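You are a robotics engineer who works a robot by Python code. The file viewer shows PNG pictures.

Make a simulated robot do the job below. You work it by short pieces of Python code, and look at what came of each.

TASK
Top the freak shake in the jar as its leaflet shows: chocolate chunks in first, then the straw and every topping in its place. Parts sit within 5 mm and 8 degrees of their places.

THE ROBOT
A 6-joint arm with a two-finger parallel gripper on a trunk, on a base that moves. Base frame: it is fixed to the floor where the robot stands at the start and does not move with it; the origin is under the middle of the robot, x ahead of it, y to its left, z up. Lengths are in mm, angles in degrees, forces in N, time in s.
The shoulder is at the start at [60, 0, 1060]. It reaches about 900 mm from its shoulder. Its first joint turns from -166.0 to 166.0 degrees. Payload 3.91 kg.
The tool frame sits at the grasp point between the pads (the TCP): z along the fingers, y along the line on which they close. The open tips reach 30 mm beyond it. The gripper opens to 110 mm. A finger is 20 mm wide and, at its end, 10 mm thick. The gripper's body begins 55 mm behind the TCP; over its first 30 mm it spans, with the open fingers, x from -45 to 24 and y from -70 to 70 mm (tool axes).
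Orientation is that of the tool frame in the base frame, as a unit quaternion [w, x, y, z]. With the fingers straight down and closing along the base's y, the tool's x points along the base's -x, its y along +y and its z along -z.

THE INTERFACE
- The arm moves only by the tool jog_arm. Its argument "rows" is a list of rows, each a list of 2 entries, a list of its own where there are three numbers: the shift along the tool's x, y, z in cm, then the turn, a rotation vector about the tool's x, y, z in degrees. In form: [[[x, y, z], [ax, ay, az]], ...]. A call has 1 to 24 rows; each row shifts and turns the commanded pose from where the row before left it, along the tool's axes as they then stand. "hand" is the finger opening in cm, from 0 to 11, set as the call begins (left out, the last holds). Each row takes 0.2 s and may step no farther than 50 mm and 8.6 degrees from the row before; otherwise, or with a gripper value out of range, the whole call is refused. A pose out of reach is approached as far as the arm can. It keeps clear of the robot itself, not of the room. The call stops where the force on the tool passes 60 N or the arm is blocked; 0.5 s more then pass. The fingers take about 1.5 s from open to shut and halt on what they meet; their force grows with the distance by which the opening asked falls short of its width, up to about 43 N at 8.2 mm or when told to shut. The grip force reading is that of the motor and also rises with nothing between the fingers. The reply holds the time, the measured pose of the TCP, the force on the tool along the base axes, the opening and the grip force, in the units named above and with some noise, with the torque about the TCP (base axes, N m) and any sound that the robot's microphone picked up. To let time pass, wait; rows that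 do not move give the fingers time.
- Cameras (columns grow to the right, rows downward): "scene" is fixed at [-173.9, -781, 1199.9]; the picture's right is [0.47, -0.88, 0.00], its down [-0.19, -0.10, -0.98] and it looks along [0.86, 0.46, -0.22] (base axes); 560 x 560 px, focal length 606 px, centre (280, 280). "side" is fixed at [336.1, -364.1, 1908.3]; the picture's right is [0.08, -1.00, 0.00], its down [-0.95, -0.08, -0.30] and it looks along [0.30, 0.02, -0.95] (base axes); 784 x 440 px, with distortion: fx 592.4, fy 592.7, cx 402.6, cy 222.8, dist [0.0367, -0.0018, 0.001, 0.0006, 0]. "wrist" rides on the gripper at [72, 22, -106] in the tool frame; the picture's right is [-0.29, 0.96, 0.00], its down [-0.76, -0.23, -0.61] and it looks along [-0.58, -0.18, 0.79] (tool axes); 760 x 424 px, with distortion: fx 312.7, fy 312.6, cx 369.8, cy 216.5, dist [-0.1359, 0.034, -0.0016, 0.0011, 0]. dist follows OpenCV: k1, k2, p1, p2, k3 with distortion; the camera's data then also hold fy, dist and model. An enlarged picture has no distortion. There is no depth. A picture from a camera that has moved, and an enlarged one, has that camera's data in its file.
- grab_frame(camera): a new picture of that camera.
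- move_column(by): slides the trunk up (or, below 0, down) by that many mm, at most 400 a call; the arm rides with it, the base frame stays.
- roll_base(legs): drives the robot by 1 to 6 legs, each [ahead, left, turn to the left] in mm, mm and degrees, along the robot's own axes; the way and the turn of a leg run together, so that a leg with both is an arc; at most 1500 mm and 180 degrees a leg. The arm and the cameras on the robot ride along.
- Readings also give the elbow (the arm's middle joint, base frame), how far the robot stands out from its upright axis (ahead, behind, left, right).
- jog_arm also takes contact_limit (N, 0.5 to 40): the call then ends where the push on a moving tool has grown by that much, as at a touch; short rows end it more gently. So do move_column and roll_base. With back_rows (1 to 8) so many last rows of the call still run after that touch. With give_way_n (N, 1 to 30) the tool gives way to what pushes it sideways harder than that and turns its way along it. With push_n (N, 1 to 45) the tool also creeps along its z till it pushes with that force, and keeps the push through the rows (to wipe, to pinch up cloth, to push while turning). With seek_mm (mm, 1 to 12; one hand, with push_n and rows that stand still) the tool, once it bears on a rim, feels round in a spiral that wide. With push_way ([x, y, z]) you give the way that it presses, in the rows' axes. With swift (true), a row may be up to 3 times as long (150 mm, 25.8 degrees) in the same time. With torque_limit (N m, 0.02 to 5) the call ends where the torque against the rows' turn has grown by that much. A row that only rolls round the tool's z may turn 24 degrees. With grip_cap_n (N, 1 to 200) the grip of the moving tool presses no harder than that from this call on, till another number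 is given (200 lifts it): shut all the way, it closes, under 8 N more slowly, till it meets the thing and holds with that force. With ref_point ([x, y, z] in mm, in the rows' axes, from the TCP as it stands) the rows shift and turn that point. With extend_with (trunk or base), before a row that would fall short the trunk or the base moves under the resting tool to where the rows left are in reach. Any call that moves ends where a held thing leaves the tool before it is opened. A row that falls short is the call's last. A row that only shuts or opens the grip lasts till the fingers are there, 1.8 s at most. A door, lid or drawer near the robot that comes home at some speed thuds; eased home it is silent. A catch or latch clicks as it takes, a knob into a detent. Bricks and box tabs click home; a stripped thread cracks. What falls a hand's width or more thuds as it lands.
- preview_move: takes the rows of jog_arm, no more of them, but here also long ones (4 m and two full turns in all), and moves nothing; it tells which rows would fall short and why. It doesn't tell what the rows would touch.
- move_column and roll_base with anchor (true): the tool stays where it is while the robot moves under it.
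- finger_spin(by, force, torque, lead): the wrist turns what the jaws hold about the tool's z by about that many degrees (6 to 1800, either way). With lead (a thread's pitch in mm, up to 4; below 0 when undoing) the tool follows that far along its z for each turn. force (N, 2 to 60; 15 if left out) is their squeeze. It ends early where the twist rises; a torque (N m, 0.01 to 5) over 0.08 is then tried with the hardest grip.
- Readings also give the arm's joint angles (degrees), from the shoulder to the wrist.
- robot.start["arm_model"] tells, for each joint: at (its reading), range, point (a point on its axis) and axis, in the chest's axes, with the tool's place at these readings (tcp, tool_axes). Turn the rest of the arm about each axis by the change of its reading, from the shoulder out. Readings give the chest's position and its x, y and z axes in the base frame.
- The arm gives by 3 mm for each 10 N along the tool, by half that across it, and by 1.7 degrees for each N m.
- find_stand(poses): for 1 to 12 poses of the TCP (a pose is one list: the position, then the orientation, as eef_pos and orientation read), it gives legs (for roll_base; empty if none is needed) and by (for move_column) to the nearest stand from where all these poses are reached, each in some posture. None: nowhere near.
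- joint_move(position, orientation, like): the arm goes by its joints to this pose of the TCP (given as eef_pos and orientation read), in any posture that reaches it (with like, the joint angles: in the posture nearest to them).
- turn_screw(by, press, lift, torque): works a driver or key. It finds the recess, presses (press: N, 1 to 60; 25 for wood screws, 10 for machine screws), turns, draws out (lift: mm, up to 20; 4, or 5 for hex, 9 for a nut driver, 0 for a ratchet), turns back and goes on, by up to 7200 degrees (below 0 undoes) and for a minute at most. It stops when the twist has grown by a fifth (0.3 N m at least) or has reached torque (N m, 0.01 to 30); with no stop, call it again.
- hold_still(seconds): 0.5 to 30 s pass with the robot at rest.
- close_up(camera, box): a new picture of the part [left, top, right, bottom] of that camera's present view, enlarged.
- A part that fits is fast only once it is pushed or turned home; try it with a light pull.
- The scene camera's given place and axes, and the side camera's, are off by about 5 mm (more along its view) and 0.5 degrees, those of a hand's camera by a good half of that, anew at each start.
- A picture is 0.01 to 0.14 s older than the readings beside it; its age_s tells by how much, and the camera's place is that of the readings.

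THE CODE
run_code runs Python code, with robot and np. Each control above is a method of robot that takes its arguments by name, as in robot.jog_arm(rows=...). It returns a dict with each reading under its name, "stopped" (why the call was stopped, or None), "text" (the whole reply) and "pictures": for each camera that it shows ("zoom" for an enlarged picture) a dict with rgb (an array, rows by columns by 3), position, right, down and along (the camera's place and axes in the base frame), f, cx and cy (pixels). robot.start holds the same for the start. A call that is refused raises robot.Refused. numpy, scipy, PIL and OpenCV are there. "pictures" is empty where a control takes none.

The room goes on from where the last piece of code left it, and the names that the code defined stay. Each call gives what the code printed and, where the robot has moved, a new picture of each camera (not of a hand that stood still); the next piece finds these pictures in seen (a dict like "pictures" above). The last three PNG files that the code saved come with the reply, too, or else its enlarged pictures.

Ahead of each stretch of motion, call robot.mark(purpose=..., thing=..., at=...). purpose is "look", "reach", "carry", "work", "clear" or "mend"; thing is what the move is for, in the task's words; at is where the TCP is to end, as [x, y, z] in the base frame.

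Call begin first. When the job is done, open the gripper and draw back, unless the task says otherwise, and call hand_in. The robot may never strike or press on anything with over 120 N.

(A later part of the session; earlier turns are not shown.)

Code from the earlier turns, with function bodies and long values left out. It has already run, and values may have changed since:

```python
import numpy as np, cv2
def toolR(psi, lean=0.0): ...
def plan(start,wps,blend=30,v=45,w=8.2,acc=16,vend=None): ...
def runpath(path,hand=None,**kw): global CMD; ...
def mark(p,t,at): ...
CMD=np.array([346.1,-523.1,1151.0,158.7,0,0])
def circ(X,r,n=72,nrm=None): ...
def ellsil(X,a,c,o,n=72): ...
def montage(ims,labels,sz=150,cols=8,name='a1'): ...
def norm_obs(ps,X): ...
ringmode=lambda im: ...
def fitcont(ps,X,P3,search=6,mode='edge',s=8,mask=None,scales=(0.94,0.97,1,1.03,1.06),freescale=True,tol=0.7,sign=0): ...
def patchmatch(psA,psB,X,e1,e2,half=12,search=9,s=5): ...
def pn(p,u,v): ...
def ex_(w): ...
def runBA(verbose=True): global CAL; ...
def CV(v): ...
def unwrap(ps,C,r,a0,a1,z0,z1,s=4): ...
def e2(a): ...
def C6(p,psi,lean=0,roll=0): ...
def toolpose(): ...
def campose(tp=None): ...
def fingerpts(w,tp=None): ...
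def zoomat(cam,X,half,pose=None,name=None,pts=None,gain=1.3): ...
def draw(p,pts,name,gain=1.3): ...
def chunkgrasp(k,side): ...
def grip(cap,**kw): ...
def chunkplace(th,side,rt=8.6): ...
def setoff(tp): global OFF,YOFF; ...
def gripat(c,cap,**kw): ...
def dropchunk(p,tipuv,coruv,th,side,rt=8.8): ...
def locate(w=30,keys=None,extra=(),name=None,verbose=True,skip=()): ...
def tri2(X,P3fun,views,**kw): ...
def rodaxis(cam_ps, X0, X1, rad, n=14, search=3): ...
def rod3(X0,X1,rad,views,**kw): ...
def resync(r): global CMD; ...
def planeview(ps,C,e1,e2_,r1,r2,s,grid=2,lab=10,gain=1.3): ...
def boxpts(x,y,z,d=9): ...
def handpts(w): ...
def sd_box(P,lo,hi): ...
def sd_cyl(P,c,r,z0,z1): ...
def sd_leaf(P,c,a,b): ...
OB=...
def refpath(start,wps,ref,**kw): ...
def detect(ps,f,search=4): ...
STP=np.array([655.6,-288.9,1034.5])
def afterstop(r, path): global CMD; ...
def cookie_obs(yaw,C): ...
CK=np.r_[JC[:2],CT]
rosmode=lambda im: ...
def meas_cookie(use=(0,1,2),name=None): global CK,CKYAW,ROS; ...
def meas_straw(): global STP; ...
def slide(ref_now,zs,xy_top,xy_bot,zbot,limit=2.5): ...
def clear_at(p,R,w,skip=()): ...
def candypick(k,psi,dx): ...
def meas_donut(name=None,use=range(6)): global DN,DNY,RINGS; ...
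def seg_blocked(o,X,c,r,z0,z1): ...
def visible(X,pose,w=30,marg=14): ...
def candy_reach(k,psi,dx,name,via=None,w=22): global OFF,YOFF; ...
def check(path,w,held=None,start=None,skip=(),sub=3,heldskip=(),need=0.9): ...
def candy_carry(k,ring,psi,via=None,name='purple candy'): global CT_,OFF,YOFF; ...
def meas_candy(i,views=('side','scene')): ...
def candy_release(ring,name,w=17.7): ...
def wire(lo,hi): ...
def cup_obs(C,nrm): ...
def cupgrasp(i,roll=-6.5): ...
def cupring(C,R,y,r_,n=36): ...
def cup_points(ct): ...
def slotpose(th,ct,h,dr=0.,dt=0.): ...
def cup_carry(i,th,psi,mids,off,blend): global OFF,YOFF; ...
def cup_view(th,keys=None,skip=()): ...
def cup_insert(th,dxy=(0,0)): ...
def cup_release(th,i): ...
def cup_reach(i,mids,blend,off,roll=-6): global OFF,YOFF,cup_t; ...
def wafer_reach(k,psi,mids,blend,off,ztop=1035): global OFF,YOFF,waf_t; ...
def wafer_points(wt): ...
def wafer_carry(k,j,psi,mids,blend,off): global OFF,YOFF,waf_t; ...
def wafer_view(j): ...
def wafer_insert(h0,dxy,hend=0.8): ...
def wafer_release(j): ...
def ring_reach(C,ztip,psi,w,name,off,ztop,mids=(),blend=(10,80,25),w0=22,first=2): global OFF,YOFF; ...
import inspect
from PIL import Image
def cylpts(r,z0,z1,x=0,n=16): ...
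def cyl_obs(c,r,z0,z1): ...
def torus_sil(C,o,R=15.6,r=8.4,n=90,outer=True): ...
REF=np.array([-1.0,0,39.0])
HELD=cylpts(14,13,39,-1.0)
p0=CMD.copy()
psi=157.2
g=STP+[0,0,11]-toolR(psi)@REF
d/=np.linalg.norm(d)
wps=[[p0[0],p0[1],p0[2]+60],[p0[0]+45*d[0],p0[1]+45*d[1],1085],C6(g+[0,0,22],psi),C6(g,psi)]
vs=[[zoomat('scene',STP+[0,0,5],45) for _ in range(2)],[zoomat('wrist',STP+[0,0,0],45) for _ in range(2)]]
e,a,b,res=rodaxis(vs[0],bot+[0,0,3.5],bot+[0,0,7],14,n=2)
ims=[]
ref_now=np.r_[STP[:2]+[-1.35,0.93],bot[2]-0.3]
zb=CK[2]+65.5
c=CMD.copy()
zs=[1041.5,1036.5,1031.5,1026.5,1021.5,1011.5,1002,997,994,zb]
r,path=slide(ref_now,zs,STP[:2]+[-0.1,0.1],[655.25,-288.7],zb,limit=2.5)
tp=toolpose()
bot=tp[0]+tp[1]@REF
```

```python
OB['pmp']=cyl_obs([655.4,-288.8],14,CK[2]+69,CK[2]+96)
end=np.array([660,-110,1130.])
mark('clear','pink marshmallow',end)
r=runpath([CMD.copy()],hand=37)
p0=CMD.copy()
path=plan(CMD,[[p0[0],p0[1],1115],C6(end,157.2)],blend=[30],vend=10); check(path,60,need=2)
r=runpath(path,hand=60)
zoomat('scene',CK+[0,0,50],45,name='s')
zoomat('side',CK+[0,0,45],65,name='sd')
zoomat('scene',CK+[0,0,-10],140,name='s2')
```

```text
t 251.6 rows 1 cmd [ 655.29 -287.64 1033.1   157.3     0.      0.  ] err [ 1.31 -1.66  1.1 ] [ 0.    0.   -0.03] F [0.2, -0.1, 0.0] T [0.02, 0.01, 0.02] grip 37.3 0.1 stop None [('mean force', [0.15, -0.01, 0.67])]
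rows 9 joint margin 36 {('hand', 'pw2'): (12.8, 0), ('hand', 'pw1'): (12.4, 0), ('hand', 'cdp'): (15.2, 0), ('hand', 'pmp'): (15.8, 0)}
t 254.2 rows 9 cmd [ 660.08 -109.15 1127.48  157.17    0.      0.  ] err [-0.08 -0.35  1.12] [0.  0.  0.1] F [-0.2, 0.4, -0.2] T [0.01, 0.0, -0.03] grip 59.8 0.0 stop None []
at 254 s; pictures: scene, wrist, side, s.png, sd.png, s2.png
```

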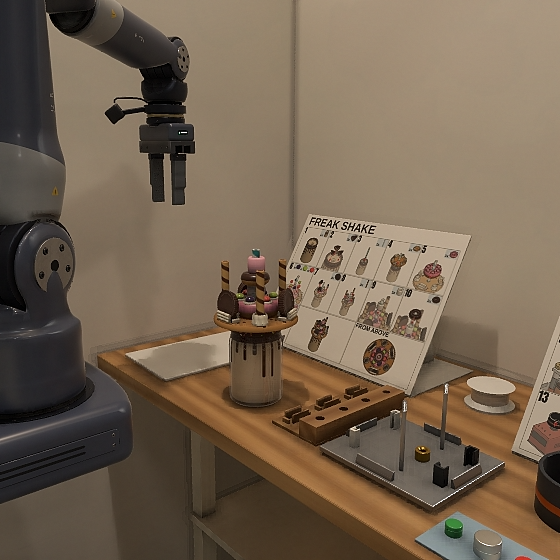

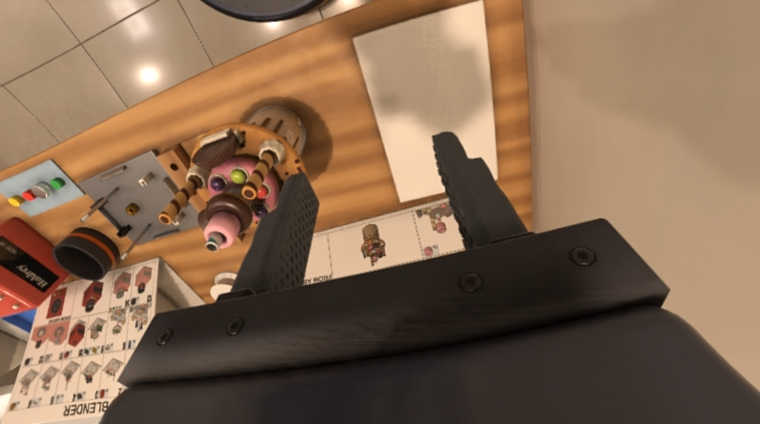

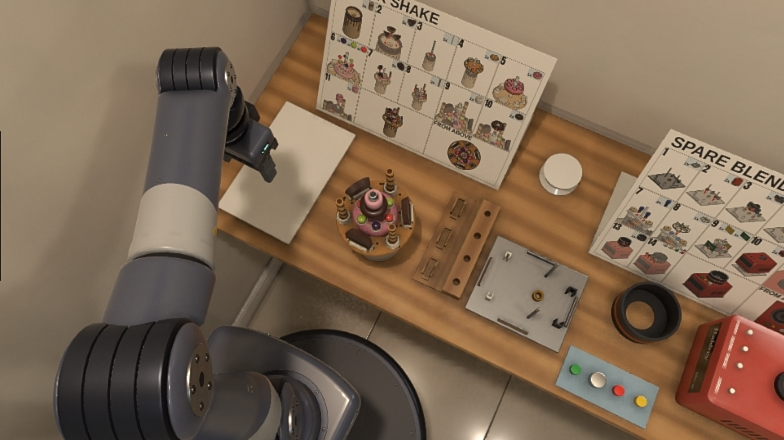

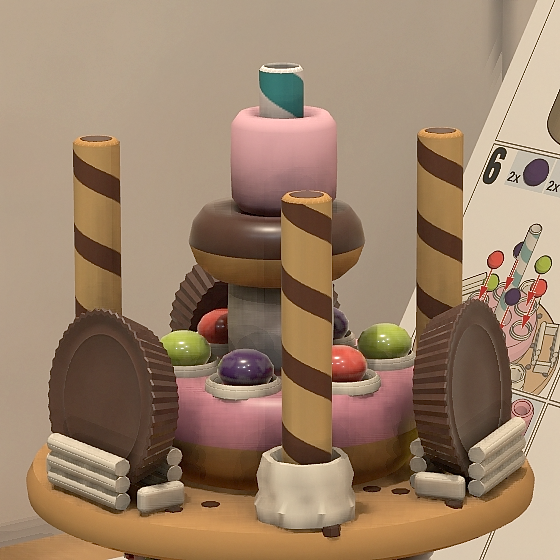

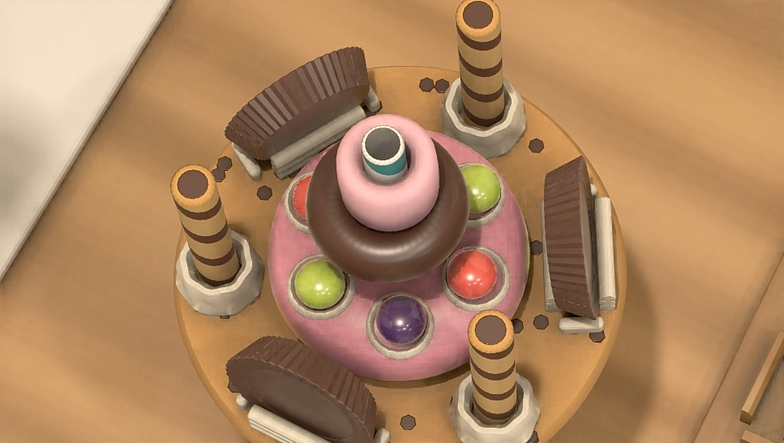

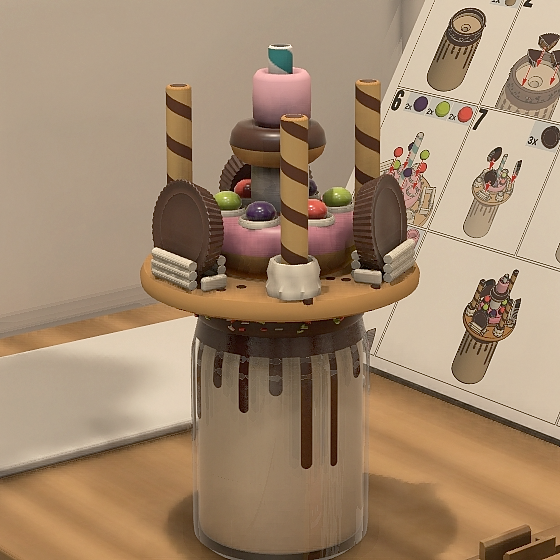

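```python
a=robot.close_up(camera='side',box=[464-66,155-37,464+66,155+37])['pictures']['zoom']['rgb']
b=robot.close_up(camera='side',box=[376-90,214-50.5,376+90,214+50.5])['pictures']['zoom']['rgb']
Image.fromarray(np.vstack([a[:440],b[:440]])).save('cmp.png')
n=robot.grab_frame(camera='side')['pictures']['side']['rgb']; s=robot.start['pictures']['side']['rgb']
Image.fromarray(np.vstack([s,n])).save('room.png')
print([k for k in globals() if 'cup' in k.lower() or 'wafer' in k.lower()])
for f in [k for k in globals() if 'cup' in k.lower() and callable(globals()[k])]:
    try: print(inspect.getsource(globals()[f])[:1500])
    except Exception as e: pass
```

```text
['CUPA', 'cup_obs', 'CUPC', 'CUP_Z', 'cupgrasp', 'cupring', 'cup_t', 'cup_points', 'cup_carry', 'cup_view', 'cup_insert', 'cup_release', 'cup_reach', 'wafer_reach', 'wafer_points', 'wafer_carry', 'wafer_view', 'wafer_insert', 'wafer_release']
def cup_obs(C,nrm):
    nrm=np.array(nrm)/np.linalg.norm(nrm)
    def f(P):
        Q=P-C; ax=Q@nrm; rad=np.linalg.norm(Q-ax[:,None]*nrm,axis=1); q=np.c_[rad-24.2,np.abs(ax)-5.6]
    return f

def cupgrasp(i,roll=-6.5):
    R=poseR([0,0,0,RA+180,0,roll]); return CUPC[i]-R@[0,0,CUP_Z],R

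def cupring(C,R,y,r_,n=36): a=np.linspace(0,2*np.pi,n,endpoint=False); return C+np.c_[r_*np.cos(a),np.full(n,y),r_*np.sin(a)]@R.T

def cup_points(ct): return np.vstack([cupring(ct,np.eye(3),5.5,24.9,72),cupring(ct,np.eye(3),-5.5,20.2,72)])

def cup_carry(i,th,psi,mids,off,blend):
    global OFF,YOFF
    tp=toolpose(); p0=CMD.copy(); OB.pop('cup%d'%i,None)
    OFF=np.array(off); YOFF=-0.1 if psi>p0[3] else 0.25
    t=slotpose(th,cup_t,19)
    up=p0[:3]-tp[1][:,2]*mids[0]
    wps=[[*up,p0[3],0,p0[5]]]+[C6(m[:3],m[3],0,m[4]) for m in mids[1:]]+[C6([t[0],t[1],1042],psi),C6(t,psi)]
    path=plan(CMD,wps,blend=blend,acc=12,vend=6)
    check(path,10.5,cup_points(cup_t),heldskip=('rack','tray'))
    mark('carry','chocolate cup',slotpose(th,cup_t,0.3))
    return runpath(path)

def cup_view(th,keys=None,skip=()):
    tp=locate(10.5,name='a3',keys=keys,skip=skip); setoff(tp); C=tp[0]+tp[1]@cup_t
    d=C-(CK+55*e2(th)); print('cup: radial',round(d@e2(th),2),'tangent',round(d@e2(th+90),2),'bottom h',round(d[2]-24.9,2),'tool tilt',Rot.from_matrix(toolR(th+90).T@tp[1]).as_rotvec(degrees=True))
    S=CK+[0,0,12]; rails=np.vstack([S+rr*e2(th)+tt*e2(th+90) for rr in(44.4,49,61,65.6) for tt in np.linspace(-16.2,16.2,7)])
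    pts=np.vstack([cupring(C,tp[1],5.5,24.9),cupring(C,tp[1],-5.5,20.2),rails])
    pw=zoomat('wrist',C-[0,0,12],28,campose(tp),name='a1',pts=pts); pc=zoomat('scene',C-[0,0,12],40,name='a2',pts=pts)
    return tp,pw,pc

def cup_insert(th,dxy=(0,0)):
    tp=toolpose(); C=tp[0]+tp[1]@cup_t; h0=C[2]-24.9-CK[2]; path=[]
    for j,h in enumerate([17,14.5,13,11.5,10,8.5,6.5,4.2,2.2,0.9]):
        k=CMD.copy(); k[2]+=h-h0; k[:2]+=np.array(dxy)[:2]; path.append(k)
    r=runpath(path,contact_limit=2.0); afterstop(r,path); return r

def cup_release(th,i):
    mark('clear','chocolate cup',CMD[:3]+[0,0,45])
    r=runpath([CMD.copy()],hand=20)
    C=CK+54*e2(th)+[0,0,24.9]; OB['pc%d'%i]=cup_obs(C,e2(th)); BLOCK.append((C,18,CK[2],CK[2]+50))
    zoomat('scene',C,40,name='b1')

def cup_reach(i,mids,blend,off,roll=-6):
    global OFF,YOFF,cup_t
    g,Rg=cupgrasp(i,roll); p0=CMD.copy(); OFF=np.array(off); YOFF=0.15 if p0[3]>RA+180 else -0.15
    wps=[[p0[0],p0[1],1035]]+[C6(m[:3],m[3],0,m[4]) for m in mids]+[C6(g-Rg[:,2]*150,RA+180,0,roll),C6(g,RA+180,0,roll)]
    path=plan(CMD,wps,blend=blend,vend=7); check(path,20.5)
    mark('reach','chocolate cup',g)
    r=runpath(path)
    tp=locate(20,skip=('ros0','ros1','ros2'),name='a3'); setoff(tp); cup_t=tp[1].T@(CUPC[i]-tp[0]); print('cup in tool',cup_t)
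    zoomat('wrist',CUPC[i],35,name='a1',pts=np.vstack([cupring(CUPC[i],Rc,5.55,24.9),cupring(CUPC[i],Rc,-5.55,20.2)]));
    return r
at 254 s; pictures: cmp.png, room.png
```

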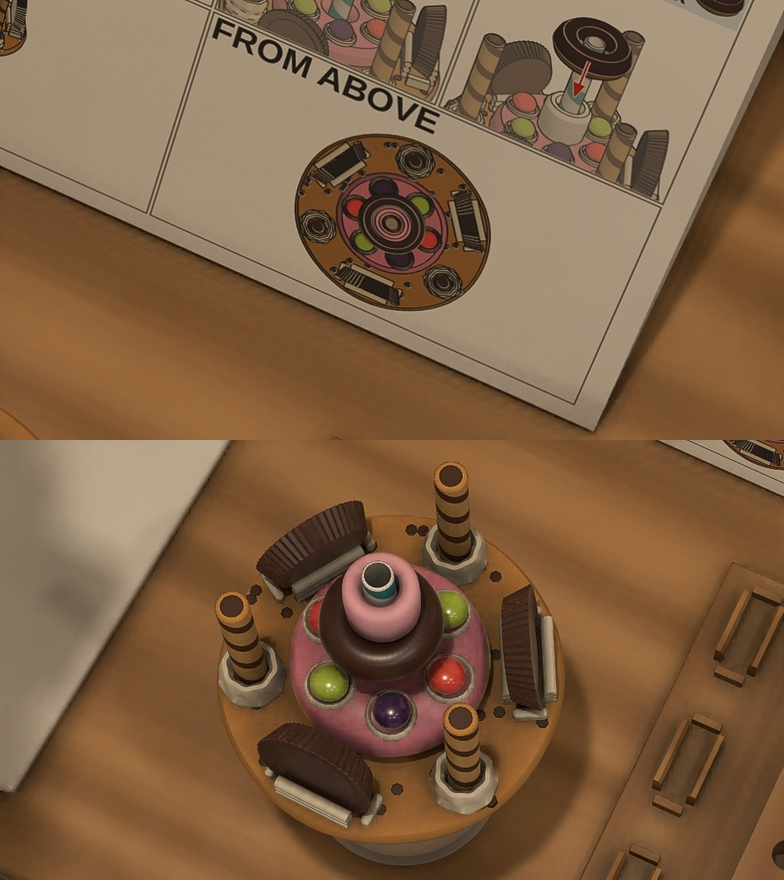

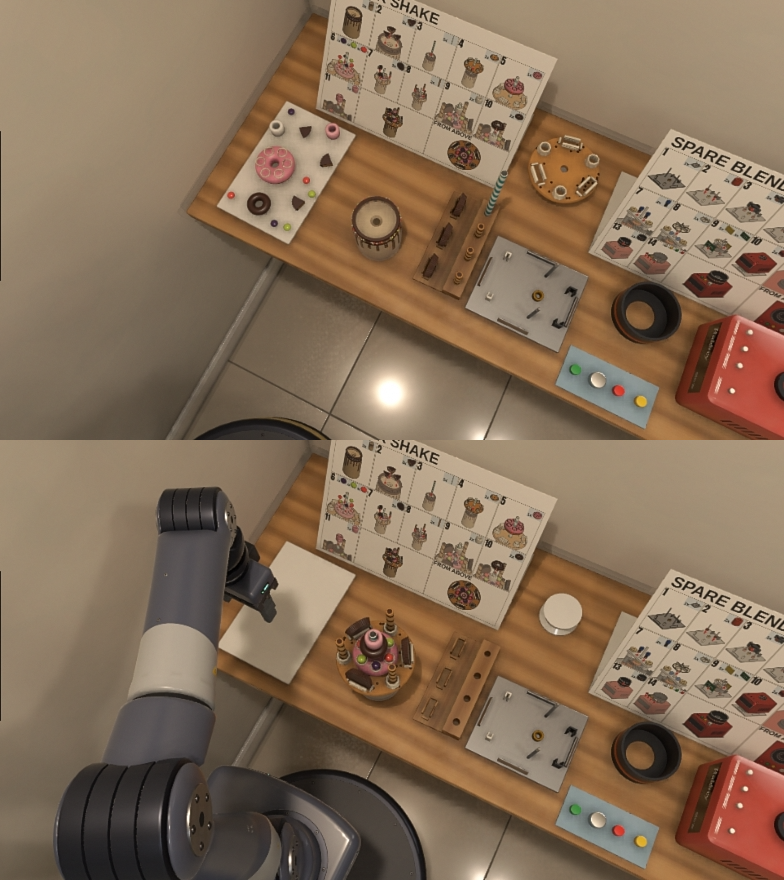

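```python
P=[]
for th in (37,157,277):
    C=CK+55*e2(th)+[0,0,24.9]; R=np.column_stack([e2(th-90),e2(th),[0,0,1]])
    a=cupring(C,R,5.5,24.9,48); b=cupring(C,R,-5.5,20.2,48); P+= [a[a[:,2]>CK[2]+20],b[b[:,2]>CK[2]+20]]
for th in (-23,97,217): P.append(circ(CK+55*e2(th)+[0,0,85],6,16))
P+=[circ(CK+[0,0,60.5],24,24),circ(CK+[0,0,92],14,16)]
P=np.vstack(P)
zoomat('side',CK+[0,0,35],78,name='sd',pts=P)
zoomat('scene',CK+[0,0,50],45,name='s',pts=P)
vis=meas_straw()
```

```text
straw top [  0.6   -0.44 119.78] scene lateral 0.31 0.31 0.998
at 254 s; pictures: sd.png, s.png
```

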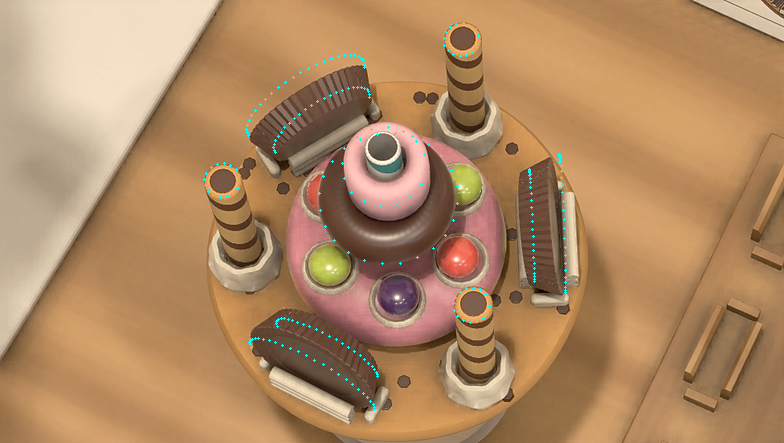

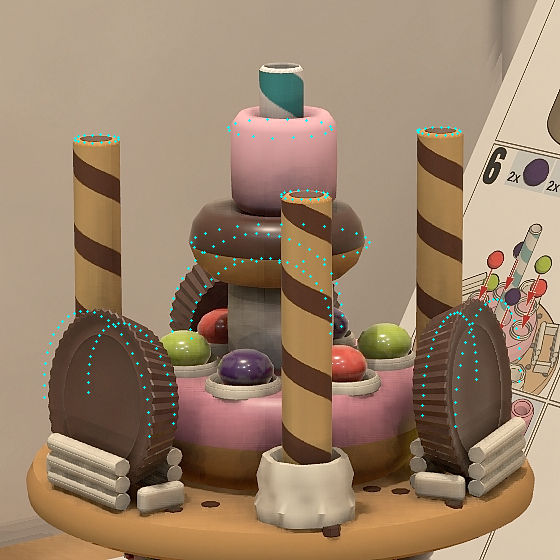

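Request:
hand_in()

```text
Handed in.
```

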